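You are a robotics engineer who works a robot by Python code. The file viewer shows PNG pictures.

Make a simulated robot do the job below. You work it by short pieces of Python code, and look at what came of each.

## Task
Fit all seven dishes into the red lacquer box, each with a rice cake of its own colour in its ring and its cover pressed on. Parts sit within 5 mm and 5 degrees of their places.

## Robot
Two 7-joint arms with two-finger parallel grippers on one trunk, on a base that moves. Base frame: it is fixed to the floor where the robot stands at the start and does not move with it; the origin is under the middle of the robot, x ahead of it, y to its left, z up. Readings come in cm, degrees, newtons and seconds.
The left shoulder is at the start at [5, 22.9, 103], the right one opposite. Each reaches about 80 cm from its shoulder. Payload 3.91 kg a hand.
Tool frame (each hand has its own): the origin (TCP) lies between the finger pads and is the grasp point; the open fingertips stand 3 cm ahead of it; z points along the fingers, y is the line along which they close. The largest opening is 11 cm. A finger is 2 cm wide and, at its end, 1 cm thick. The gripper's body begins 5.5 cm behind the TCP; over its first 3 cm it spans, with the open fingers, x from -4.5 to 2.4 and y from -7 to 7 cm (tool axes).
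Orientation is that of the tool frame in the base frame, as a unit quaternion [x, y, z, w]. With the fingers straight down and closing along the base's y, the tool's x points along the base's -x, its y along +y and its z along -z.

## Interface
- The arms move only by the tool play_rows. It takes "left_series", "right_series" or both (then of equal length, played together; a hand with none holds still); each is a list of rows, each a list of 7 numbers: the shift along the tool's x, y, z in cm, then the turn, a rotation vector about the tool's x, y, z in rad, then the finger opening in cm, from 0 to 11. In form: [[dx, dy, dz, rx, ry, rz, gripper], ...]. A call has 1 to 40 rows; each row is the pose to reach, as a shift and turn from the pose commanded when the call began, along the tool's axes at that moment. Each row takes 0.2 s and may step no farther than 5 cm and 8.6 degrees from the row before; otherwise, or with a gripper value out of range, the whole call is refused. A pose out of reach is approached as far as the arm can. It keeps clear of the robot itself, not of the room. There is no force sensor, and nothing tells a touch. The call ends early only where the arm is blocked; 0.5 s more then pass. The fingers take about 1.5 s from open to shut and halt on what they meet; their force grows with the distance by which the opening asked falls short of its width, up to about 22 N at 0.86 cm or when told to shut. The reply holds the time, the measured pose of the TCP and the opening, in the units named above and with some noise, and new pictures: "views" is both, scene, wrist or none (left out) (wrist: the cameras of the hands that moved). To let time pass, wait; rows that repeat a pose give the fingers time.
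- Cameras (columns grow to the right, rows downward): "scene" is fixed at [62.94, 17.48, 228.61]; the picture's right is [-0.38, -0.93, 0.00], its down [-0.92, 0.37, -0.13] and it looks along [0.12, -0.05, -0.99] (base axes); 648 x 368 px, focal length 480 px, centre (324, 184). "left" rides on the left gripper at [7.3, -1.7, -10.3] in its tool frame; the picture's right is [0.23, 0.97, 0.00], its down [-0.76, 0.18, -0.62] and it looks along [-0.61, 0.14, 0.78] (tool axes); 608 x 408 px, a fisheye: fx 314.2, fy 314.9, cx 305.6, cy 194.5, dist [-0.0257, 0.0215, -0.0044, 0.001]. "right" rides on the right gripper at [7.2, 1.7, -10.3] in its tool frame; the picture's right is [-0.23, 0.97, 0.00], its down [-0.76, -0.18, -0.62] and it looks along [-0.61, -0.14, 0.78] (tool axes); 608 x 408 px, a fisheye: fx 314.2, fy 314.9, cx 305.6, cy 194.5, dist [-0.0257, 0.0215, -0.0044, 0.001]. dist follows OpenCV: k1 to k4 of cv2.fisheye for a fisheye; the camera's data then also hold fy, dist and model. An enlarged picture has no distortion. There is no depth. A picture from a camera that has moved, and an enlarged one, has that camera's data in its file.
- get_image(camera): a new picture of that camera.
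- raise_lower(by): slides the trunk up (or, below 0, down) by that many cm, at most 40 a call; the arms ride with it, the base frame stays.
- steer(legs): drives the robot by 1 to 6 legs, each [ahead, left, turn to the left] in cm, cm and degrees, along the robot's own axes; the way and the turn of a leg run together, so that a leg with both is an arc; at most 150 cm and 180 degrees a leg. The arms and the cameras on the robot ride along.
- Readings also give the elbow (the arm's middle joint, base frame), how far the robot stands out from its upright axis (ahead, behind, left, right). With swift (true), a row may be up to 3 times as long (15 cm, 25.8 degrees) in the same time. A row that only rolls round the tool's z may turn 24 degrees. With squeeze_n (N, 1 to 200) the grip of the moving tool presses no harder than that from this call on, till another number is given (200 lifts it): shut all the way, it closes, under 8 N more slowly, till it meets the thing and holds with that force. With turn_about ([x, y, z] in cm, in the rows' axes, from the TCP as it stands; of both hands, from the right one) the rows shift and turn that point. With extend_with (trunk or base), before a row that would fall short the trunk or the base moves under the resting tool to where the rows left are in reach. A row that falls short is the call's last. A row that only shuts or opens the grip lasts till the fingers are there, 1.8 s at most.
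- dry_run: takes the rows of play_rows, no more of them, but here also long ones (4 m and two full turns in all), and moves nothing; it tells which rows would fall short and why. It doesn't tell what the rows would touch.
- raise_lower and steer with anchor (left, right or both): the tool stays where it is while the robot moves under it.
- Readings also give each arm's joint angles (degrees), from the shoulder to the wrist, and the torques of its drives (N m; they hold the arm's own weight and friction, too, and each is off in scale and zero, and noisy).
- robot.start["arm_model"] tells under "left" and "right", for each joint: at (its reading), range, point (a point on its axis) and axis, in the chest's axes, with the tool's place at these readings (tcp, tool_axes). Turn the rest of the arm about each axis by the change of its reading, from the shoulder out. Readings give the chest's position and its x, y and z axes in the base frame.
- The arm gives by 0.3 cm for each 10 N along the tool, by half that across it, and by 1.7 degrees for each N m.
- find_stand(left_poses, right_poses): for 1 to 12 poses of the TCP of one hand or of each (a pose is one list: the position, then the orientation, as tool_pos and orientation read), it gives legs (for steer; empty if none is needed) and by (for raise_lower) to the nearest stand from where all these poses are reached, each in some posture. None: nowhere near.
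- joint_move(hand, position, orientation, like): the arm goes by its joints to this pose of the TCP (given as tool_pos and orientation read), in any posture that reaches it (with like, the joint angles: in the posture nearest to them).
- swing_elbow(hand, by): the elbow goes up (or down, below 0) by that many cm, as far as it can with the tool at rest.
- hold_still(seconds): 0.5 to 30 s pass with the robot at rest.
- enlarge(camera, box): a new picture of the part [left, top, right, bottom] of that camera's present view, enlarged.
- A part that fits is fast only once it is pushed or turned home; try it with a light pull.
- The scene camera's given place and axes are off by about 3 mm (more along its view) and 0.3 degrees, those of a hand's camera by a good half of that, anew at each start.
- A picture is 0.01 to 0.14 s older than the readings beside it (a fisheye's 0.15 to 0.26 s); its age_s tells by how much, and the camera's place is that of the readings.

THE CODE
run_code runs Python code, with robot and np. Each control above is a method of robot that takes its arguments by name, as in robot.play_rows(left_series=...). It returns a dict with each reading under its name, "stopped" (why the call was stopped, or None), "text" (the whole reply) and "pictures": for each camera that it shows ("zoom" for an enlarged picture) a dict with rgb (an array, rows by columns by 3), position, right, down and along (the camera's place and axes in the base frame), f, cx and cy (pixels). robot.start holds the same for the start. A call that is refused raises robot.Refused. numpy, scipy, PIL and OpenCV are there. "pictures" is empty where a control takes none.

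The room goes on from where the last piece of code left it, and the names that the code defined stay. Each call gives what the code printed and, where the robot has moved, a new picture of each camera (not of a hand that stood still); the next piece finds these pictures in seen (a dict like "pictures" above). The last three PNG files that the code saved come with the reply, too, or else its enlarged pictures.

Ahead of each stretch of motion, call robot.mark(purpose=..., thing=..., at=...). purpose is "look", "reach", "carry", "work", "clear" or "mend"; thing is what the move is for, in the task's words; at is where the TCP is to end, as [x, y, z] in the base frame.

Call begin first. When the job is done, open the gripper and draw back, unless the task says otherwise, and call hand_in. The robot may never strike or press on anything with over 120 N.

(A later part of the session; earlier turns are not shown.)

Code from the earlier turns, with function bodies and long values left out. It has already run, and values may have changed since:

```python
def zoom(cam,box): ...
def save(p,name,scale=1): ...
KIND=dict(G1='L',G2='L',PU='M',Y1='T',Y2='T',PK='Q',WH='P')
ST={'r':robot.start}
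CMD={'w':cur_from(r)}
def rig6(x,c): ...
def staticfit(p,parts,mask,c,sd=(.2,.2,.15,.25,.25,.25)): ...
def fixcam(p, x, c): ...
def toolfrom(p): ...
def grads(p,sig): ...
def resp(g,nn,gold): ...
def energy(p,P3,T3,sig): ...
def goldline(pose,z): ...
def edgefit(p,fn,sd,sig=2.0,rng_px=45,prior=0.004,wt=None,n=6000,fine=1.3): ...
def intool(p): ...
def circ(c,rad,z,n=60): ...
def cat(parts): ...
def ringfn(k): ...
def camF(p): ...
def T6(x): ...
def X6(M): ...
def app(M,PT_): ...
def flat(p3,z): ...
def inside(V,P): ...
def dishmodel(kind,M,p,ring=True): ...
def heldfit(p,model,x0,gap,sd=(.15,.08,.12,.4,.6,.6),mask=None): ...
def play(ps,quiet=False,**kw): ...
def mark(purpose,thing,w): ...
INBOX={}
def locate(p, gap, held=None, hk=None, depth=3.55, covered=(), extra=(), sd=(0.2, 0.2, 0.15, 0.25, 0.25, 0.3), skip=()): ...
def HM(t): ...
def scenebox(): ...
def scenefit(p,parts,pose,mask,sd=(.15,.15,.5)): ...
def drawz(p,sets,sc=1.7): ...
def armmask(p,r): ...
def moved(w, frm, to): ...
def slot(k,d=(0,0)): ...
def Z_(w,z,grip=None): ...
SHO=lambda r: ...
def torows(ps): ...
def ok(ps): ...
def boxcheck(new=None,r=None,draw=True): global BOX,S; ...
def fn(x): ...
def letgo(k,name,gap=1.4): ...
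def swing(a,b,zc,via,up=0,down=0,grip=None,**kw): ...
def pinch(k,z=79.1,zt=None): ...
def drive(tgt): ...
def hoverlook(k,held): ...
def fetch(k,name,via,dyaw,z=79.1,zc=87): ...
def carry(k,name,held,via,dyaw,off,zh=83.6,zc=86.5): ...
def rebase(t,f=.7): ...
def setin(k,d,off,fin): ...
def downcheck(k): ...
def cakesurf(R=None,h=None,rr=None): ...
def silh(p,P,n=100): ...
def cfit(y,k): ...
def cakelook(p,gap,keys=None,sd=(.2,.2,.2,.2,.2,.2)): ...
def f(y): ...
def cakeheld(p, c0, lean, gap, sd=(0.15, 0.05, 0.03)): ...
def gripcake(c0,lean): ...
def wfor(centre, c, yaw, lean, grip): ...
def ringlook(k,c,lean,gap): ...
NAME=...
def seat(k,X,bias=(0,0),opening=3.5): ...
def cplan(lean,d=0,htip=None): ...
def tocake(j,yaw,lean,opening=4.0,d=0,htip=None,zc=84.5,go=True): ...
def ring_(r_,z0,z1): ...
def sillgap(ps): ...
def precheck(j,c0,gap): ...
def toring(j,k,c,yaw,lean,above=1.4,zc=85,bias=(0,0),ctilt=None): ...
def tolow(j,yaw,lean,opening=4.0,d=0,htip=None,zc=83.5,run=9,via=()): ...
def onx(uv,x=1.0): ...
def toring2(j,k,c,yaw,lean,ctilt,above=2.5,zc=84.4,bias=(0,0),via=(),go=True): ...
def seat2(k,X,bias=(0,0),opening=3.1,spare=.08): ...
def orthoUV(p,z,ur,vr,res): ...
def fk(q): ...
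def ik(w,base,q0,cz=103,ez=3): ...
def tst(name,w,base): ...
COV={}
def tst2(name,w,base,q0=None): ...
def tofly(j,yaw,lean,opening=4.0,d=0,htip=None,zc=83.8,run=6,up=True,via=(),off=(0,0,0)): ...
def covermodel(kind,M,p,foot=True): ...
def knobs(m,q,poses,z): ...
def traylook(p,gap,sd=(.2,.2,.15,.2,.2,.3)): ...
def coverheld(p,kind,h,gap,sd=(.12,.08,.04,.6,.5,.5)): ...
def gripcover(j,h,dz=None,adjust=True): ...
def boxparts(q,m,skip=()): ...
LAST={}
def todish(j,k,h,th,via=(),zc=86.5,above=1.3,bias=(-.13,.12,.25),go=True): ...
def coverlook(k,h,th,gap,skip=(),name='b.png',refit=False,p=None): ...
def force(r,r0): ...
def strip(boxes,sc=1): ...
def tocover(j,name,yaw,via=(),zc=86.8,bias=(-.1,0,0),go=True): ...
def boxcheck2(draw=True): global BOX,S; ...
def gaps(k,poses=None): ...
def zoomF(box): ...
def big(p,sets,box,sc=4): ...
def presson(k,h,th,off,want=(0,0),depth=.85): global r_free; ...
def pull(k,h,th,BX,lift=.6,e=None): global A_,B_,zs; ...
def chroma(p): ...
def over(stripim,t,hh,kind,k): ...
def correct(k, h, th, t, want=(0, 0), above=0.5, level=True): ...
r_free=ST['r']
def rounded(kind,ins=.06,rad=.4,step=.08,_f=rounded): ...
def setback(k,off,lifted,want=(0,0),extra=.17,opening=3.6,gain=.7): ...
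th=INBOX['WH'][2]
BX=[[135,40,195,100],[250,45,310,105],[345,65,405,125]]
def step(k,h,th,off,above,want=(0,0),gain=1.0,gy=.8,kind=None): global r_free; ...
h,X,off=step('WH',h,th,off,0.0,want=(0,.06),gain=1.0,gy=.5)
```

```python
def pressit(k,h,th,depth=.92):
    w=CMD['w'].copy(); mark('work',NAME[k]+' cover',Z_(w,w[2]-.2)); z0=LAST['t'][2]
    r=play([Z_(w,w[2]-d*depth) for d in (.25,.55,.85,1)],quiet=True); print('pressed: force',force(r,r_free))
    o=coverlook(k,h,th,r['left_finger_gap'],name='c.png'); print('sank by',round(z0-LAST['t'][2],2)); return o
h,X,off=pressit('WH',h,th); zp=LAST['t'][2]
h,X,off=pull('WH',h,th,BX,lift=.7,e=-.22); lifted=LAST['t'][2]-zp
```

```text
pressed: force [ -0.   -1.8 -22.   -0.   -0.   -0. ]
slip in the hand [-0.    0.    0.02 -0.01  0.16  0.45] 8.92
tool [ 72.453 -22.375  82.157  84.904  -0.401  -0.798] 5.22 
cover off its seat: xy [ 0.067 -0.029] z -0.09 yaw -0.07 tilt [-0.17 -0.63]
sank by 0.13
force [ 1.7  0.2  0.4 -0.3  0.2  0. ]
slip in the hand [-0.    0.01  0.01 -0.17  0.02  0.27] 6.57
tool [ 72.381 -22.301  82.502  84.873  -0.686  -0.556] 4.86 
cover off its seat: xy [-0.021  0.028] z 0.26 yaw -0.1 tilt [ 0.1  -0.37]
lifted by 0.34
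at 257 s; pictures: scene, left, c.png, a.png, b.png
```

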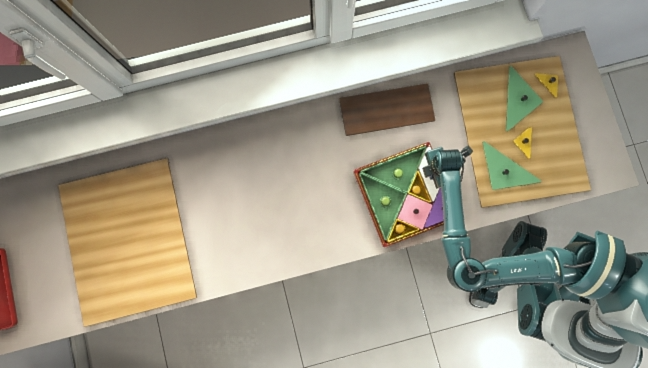

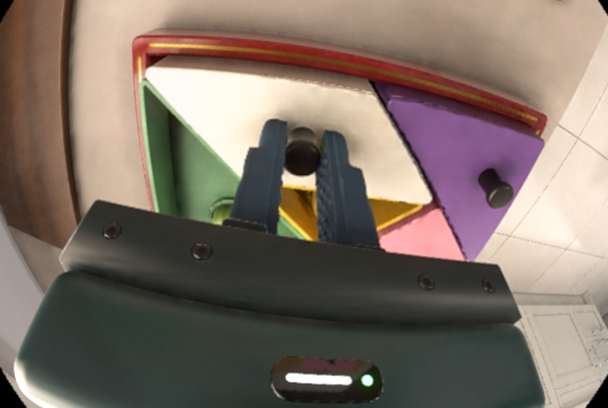

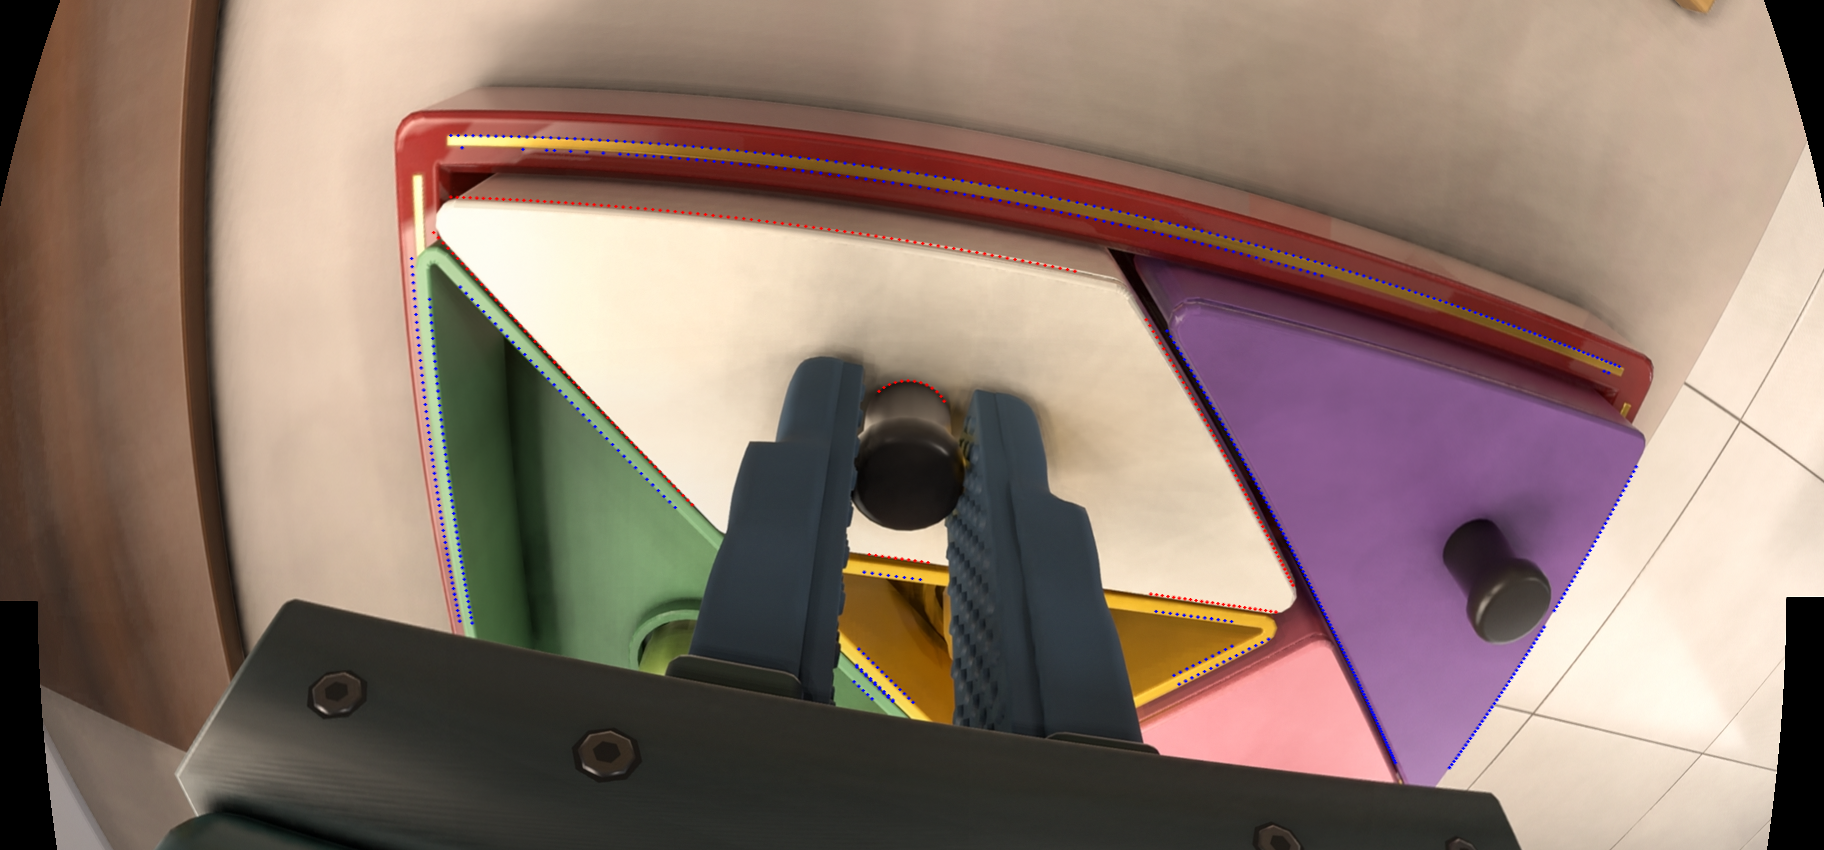

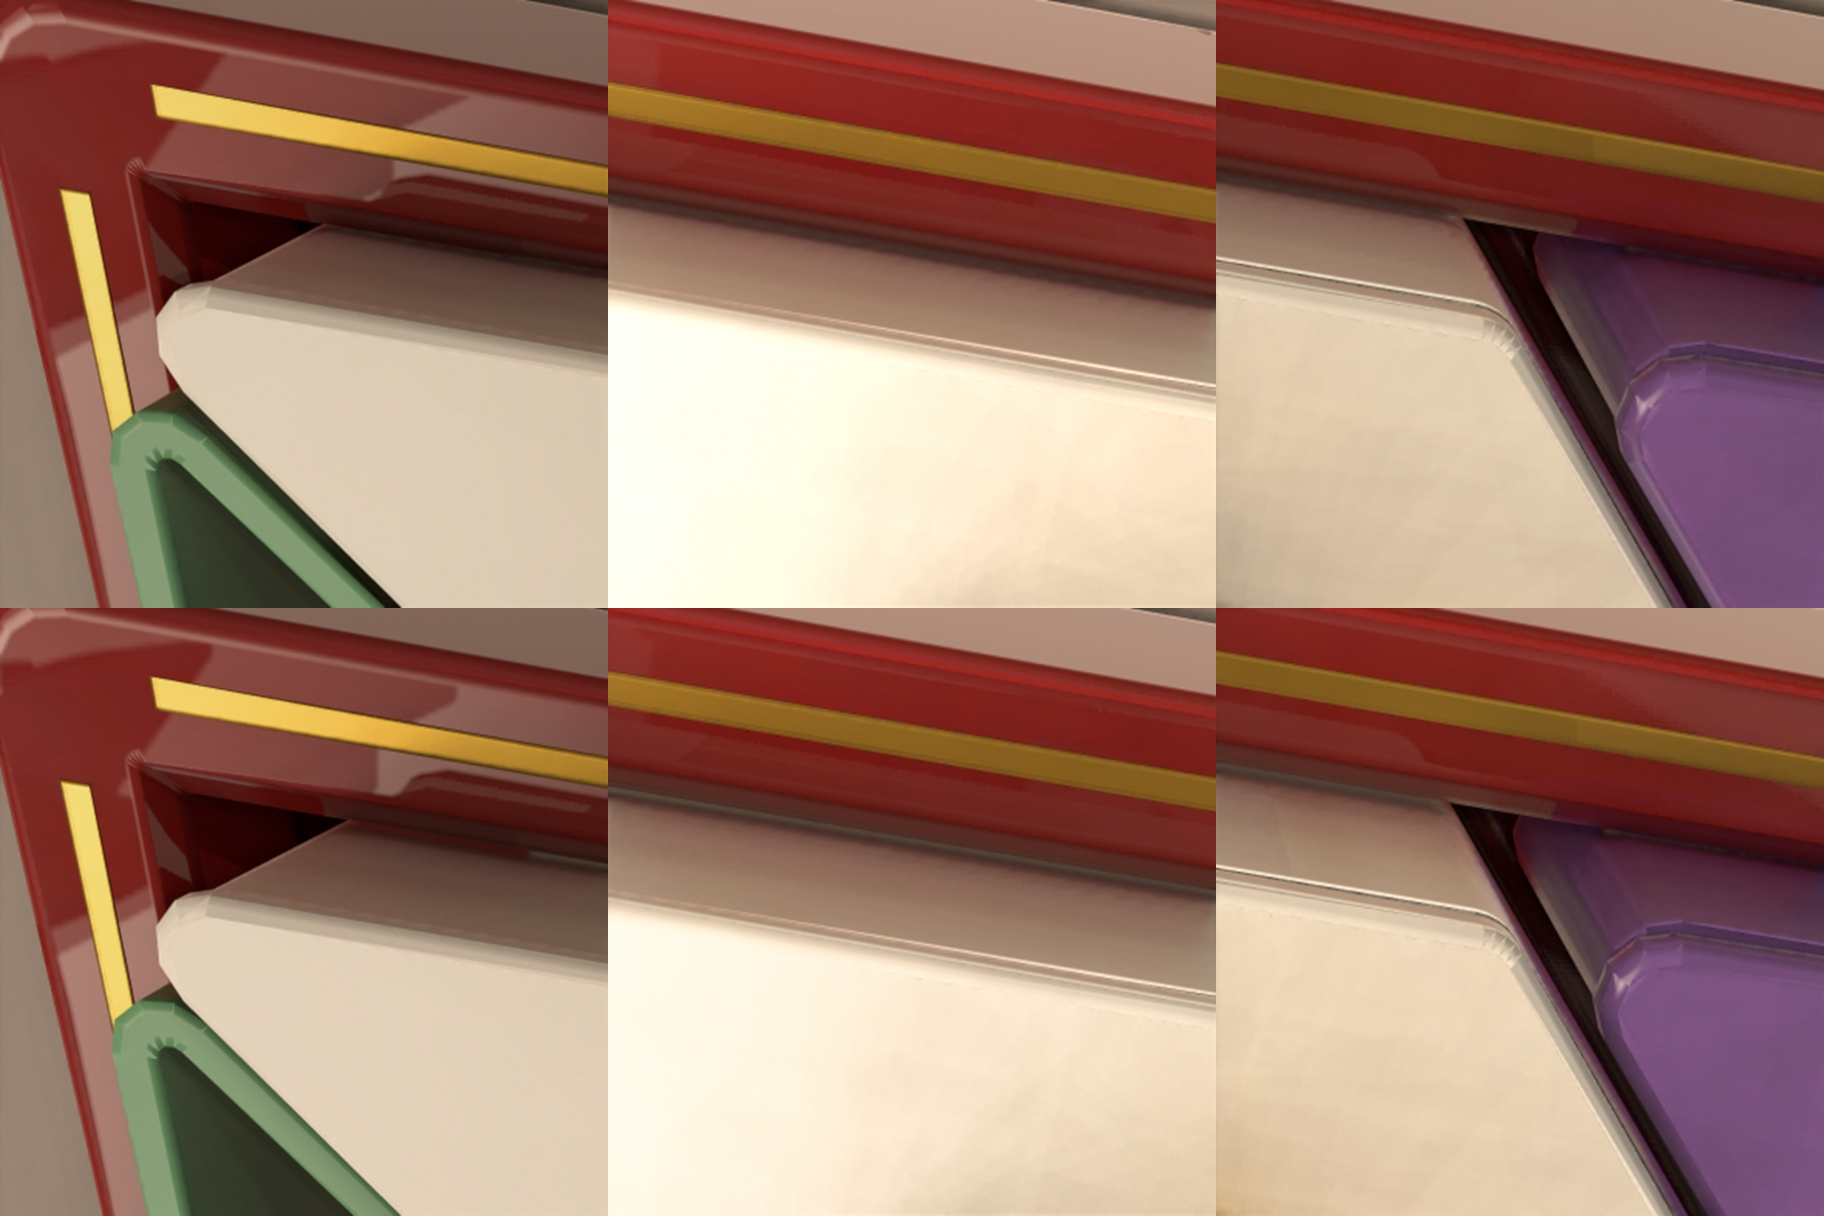

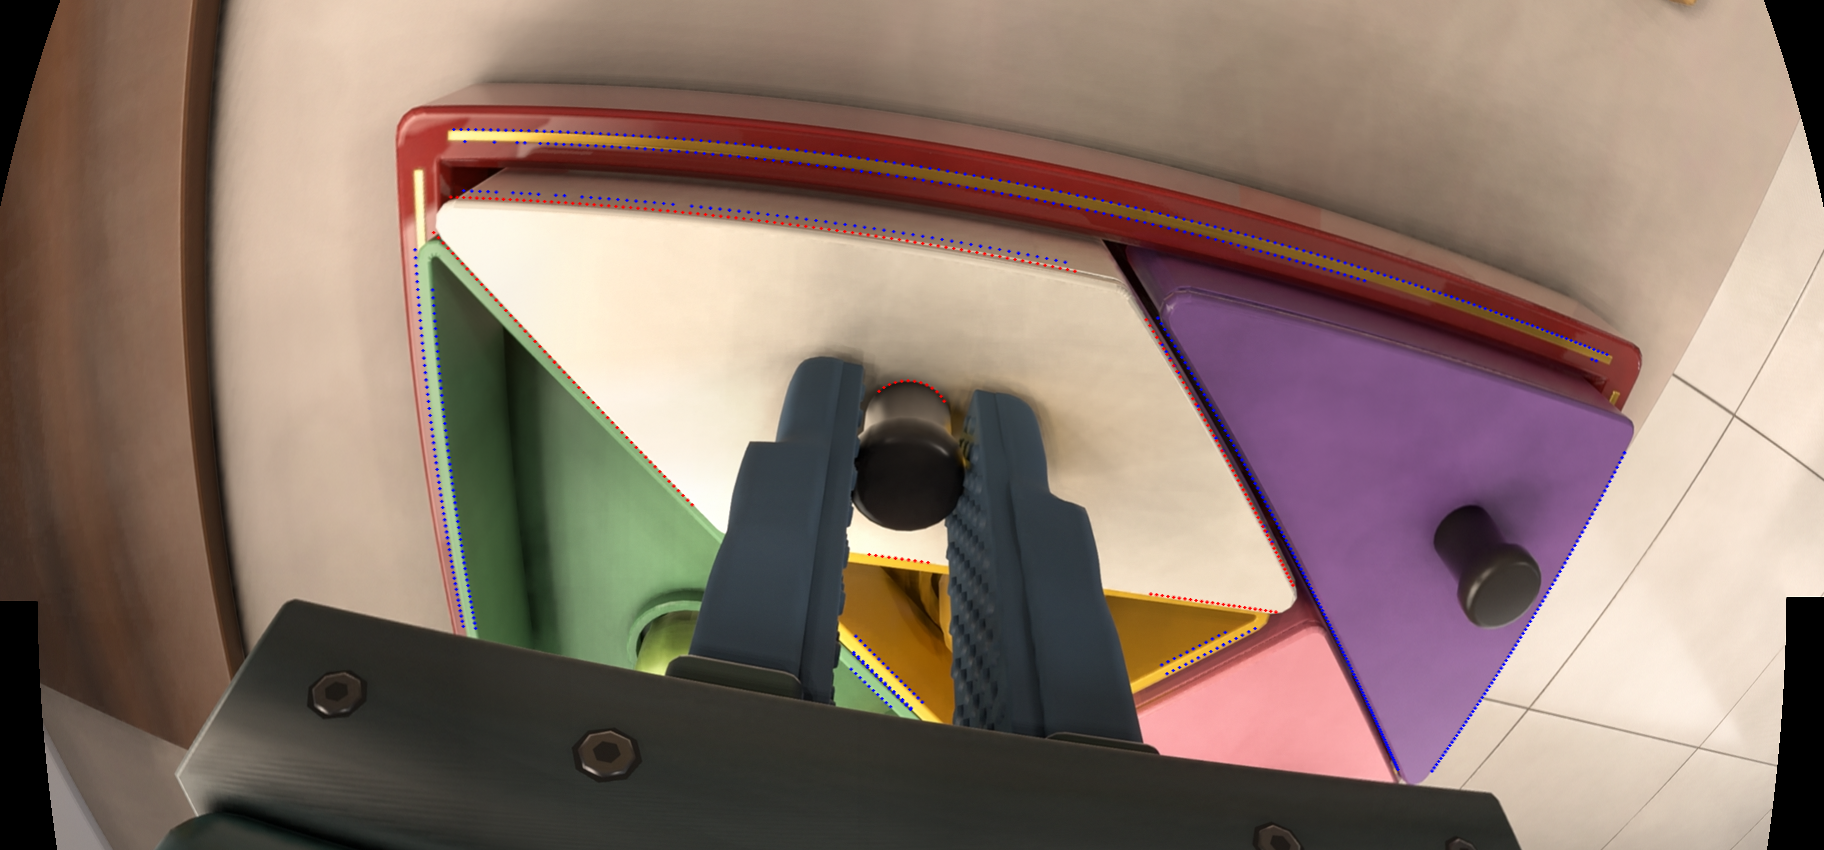

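```python
setback('WH',off,lifted+.12,want=(.02,0),extra=.15)
h=tocover('Yn','yellow',COV['Yn'][2],bias=(-.05,.08,.15),zc=86.5)
boxcheck2()
for k in INBOX: print(k,gaps(k))
```

```text
force [-0.1  1.   1.  -0.1 -0.1 -0. ] let go at [ 72.63 -22.34  82.33] seat z 82.19 gap 3.6
to [ 70.85 -55.43  78.97  61.87   0.     3.8 ] 15 rows; sill 19.3
[[ 72.4 -22.3  84.9  85.1   0.    3.6]
 [ 72.3 -24.1  86.5  83.8   0.    3.6]
 [ 72.1 -28.   86.5  81.1   0.    3.6]
 [ 71.9 -32.2  86.5  78.1   0.    3.7]
 [ 71.7 -36.4  86.5  75.2   0.    3.7]
 [ 71.1 -49.   86.5  66.3   0.    3.8]
 [ 71.  -52.7  86.2  63.8   0.    3.8]
 [ 70.9 -54.9  84.2  62.2   0.    3.8]
 [ 70.8 -55.4  81.9  61.9   0.    3.8]
 [ 70.8 -55.4  80.2  61.9   0.    3.8]
 [ 70.8 -55.4  79.3  61.9   0.    3.8]]
t 261.8 stopped None tcp [ 71.07 -55.46  78.97] yaw/lean/roll [61.49 -0.08 -0.35] gap 3.8 
 q [80.7, 80.3, -88.3, 111.3, -94.3, 83.4, -43.6] elbow [61.0, -27.12, 101.28] base [16.05, -57.35, -43.7] uv [ 23.33 -54.79] chest z 102.48
 cmd [ 70.85 -55.43  78.97  61.87   0.     3.8 ] err [ 0.22 -0.03  0.  ]
tool [ 70.844 -55.579  79.102  61.556  -0.081  -0.293] 4.56 cover in hand frame [ 0.095  0.004 -3.582  0.314 -0.083  0.293]
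box [ 69.592 -13.219  -1.241] 4.6 0.89
G2 [ 69.811  -6.135 268.552] moved [-0. -0.  0.] off slot [ 0.07  0.06 -0.21] 6.1 1.0
Y2 [60.173 -6.857 -0.968] moved [-0. -0.  0.] off slot [-0.04  0.16  0.27] 7.4 0.99
G1 [ 76.629 -13.377 178.907] moved [0.   0.   0.01] off slot [ 0.01 -0.01  0.15] 6.2 1.0
WH [ 72.587 -22.403  88.269] moved [ 0.17 -0.06 -0.04] off slot [ 0.19 -0.12 -0.49] 7.8 1.0
Y1 [ 69.599 -16.703  88.912] moved [-0.   -0.    0.03] off slot [0.08 0.03 0.15] 7.5 1.0
PK [ 63.335 -13.032  44.109] moved [-0.  0. -0.] off slot [-0.26  0.05  0.35] 7.5 1.0
PU [ 60.859 -21.648 224.254] moved [-0.    0.   -0.02] off slot [-0.06 -0.13  0.49] 6.8 1.0
G2 {'Y2': (0.13, 0.16), 'G1': (0.06, 0.1), 'PK': (0.32, 0.36)}
Y2 {'G2': (0.13, 0.16), 'PK': (0.02, 0.03)}
G1 {'G2': (0.06, 0.1), 'WH': (0.08, 0.12), 'Y1': (0.03, 0.03)}
WH {'G1': (0.09, 0.13), 'Y1': (0.19, 0.24), 'PU': (0.25, 0.31)}
Y1 {'G1': (0.03, 0.03), 'WH': (0.18, 0.24), 'PK': (0.37, 0.38)}
PK {'G2': (0.32, 0.35), 'Y2': (0.02, 0.03), 'Y1': (0.37, 0.38), 'PU': (0.14, 0.15)}
PU {'WH': (0.25, 0.33), 'PK': (0.14, 0.15)}
at 262 s; pictures: scene, left, b.png, a.png
```

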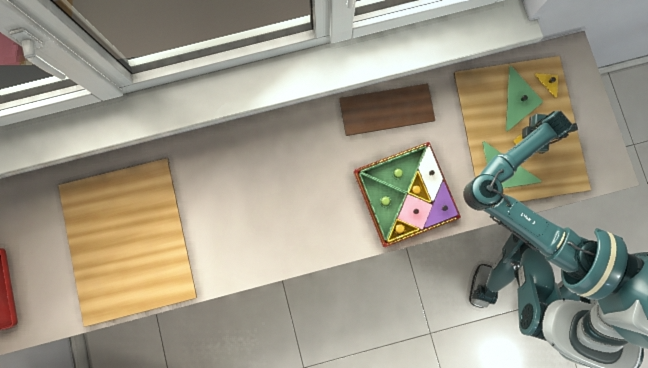

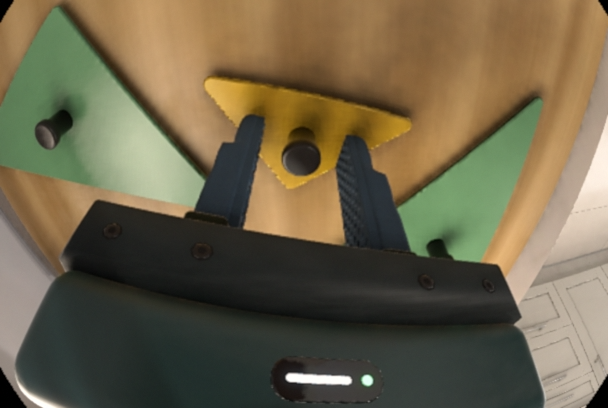

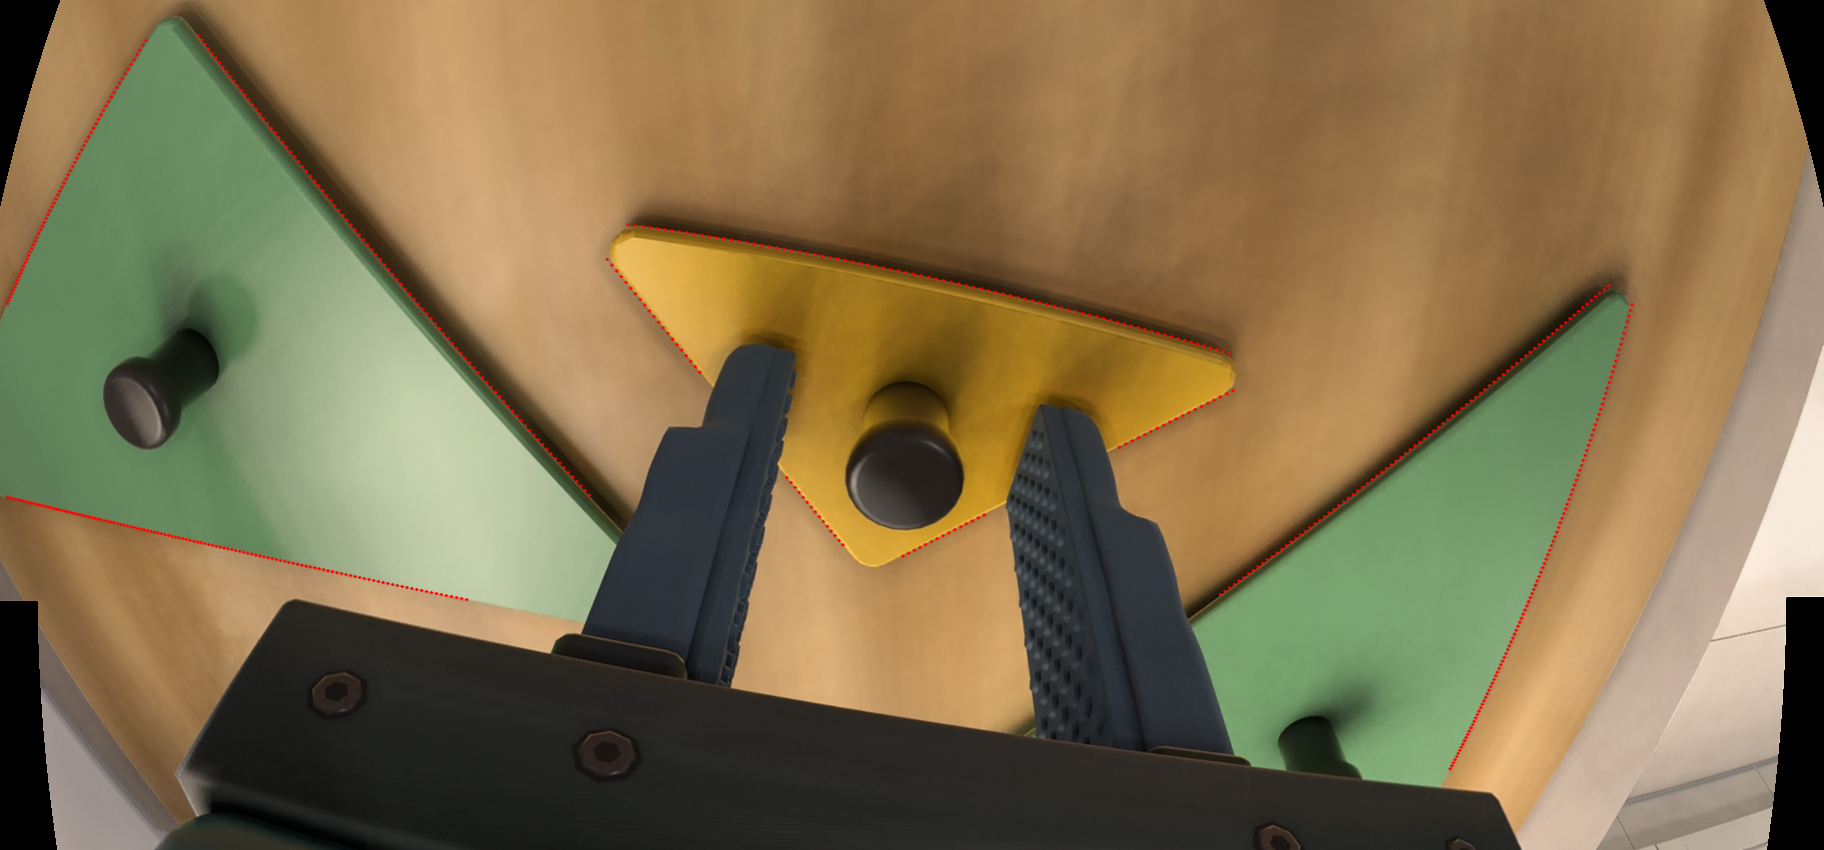

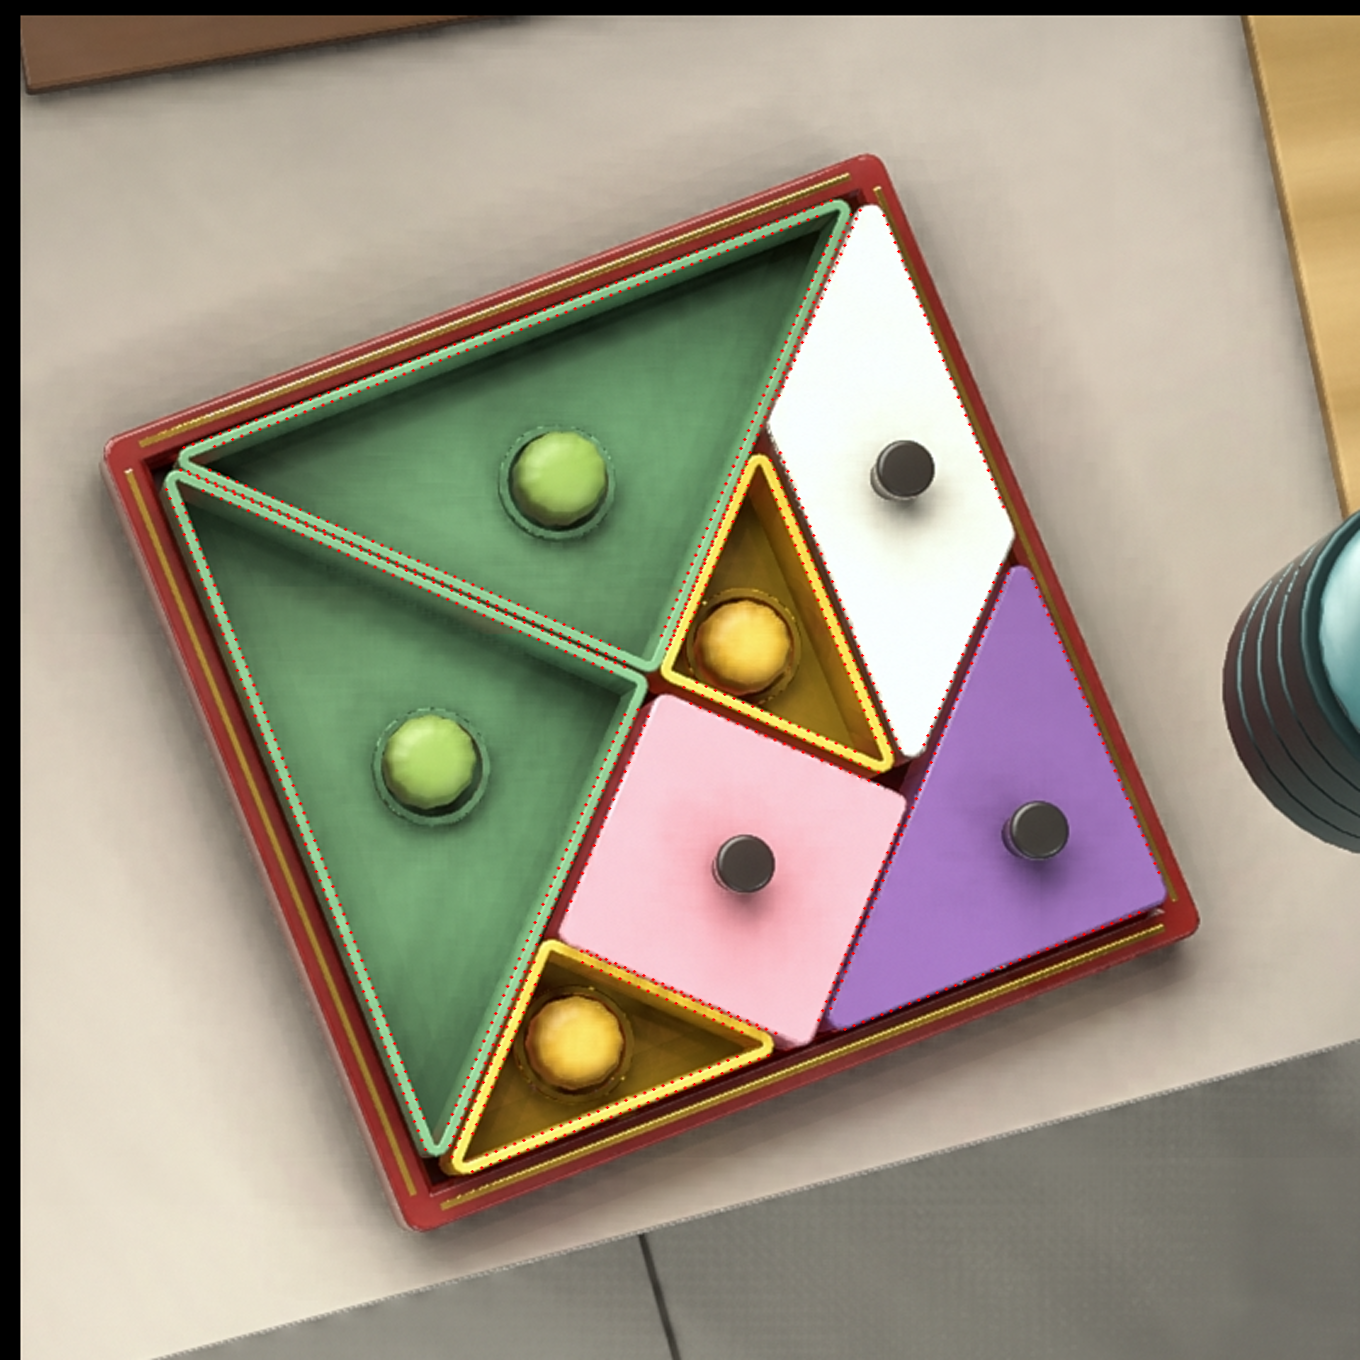

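```python
h,pg=gripcover('Yn',h,adjust=False)
assert 1.5<ST['r']['left_finger_gap']<1.85
th=INBOX['Y1'][2]
h,X,off=todish('Yn','Y1',h,th,via=[(70.3,-36)],zc=86.8,above=.85,bias=(-.2,.05,.22))
BX=[[195,55,255,115],[275,60,335,120],[365,90,425,150]]; ZM=[zoom('left',b) for b in BX]
save(over(strip(BX),LAST['t'],h,'T','Y1'),'a.png')
```

```text
t 262.6 stopped None tcp [ 71.08 -55.44  78.96] yaw/lean/roll [61.49 -0.08 -0.35] gap 1.64 
 q [80.7, 80.3, -88.3, 111.3, -94.3, 83.4, -43.6] elbow [61.0, -27.12, 101.28] base [16.05, -57.35, -43.7] uv [ 23.33 -54.79] chest z 102.48
 cmd [ 70.85 -55.43  78.97  61.87   0.     0.  ] err [ 0.23 -0.01 -0.01]
expected [ 0.09  0.   -3.58  0.31 -0.08  0.29] held [ 0.041  0.005 -3.455  0.216 -0.319  0.265] 5.03
to [ 69.4  -16.69  83.28  89.     0.     0.  ] 17 rows; sill 19.3
[[ 70.8 -55.4  81.3  61.9   0.    0. ]
 [ 70.8 -54.9  83.9  62.2   0.    0. ]
 [ 70.8 -52.2  86.4  64.1   0.    0. ]
 [ 70.6 -48.3  86.8  66.9   0.    0. ]
 [ 70.5 -44.3  86.8  69.7   0.    0. ]
 [ 69.8 -24.6  86.8  83.4   0.    0. ]
 [ 69.6 -21.5  86.8  85.6   0.    0. ]
 [ 69.5 -18.9  86.7  87.4   0.    0. ]
 [ 69.4 -17.3  85.7  88.6   0.    0. ]
 [ 69.4 -16.8  84.4  89.    0.    0. ]
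 [ 69.4 -16.7  83.6  89.    0.    0. ]]
t 266.4 stopped None tcp [ 69.62 -16.53  82.93] yaw/lean/roll [88.54 -0.24 -0.25] gap 1.64 
 q [92.2, 129.1, -90.6, 95.4, -91.0, 90.9, -81.4] elbow [39.68, -13.46, 101.49] base [16.05, -57.35, -43.7] uv [ 23.33 -54.79] chest z 102.06
 cmd [ 69.4  -16.69  83.28  89.     0.     0.  ] err [ 0.22  0.16 -0.35]
slip in the hand [ 0.    0.    0.    0.    0.17 -0.13] 5.83
tool [ 69.648 -16.75   83.012  88.676  -0.574   0.005] 5.46 
cover off its seat: xy [ 0.044 -0.041] z 0.81 yaw -0.02 tilt [0.25 0.27]
at 266 s; pictures: scene, left, c.png, b.png, a.png
```

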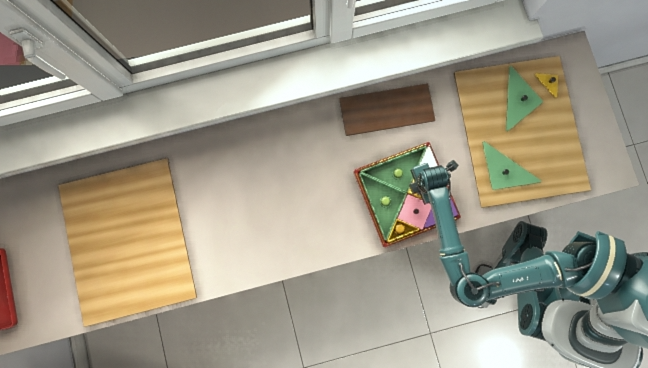

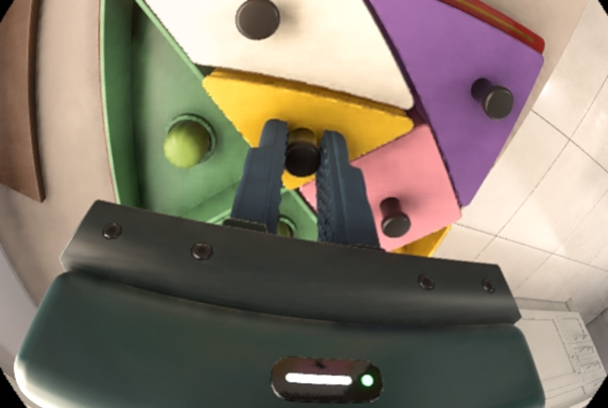

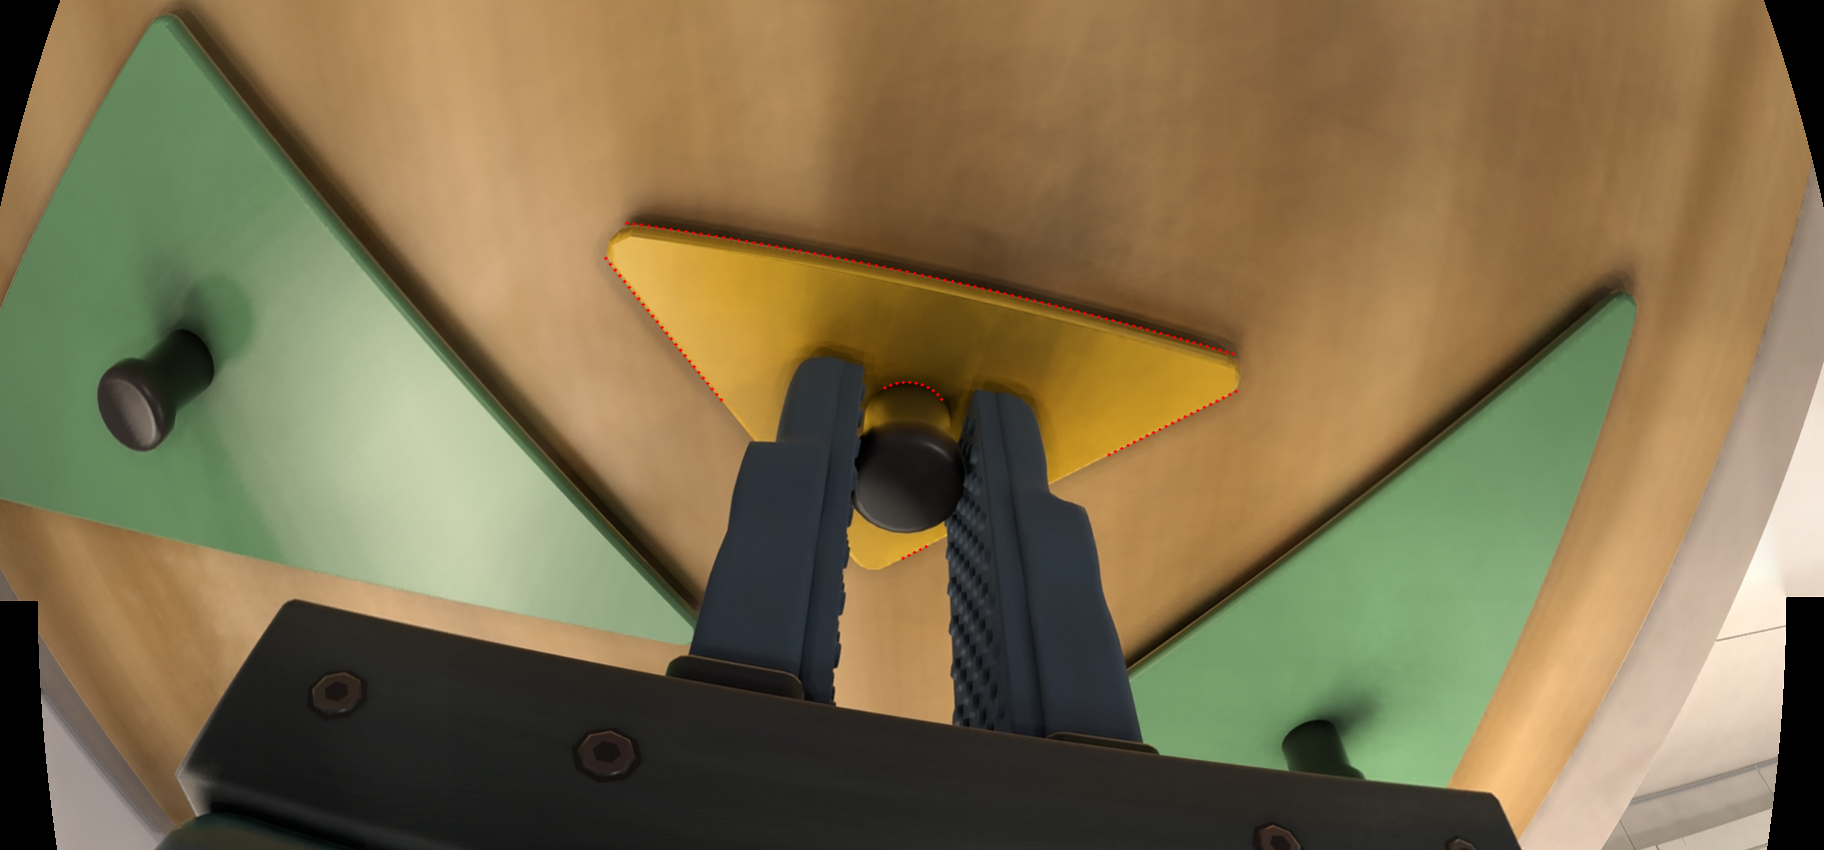

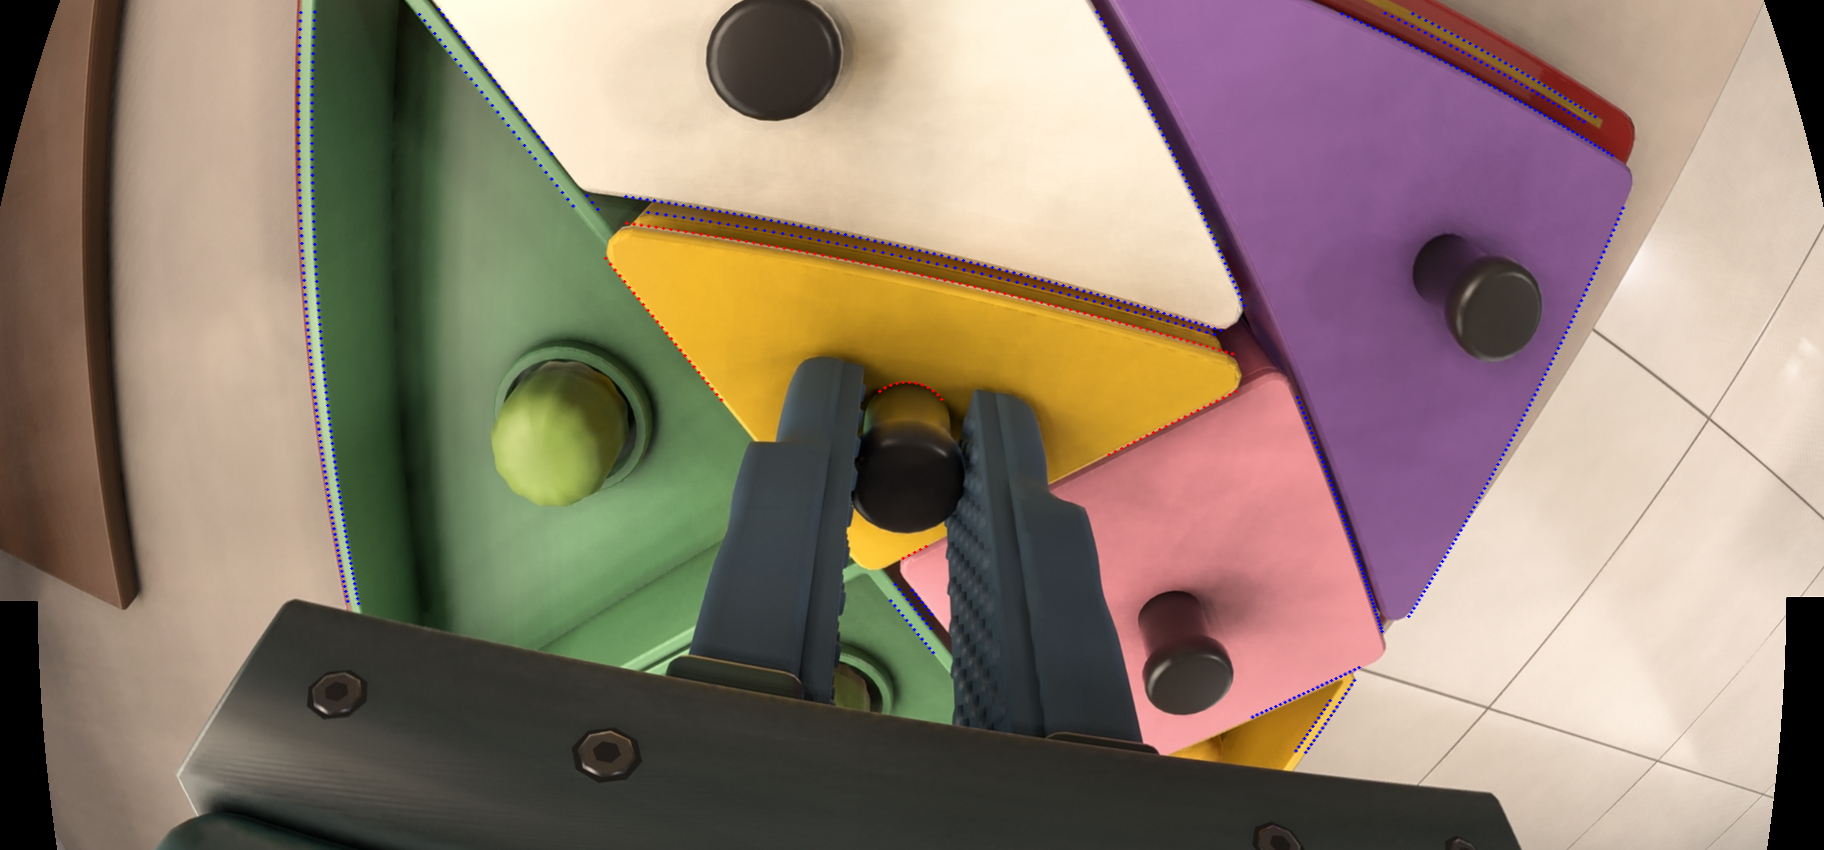

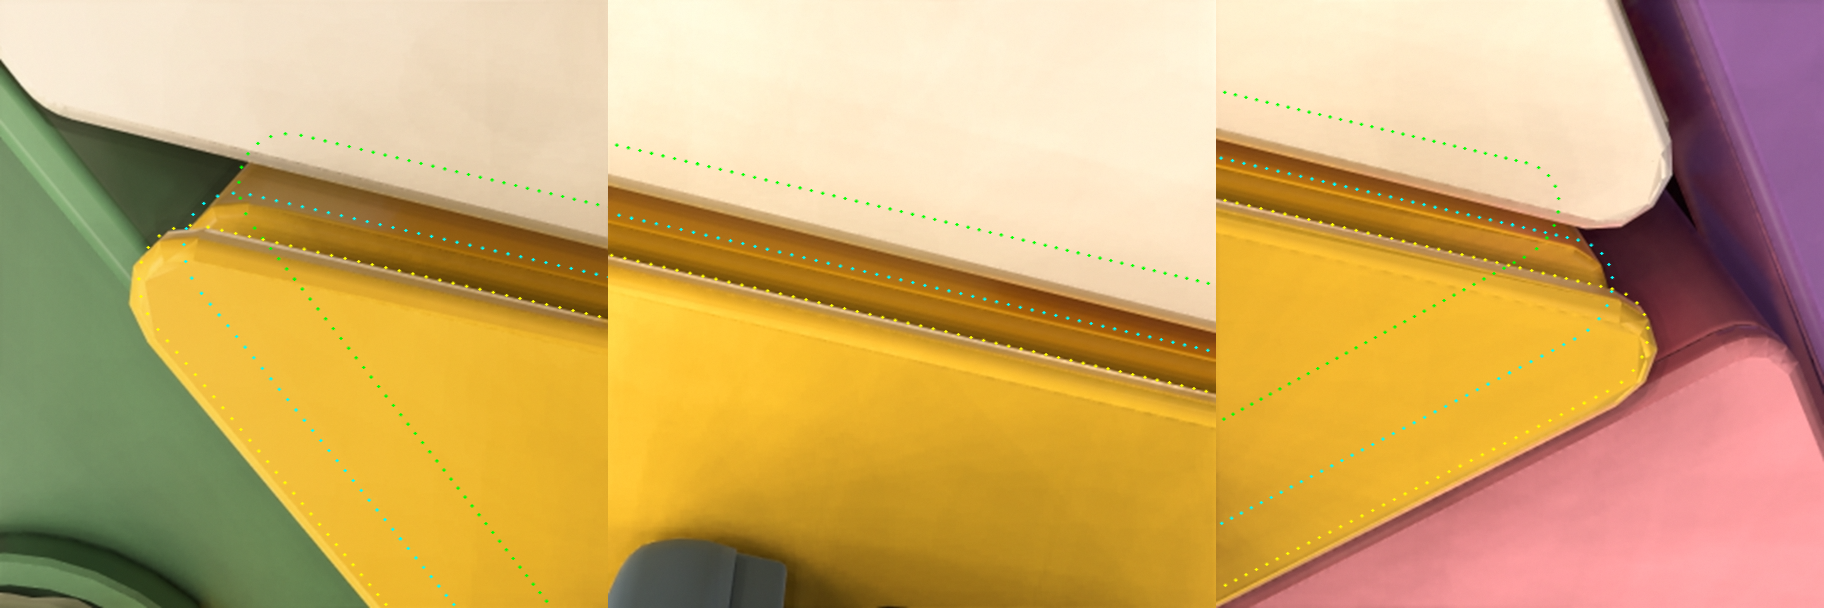

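```python
h,X,off=step('Y1',h,th,off,0.06,want=(.03,.045))
```

```text
asked [-0.01  0.09 -0.75  0.02] force [ 0.1 -0.7  0.1  0.1  0.2 -0.1]
slip in the hand [-0.01 -0.    0.02 -0.04  0.1  -0.09] 6.03
tool [ 69.658 -16.633  82.374  88.657  -0.531  -0.121] 5.74 
cover off its seat: xy [0.062 0.079] z 0.17 yaw -0.04 tilt [0.21 0.15]
at 267 s; pictures: scene, left, b.png, a.png
```

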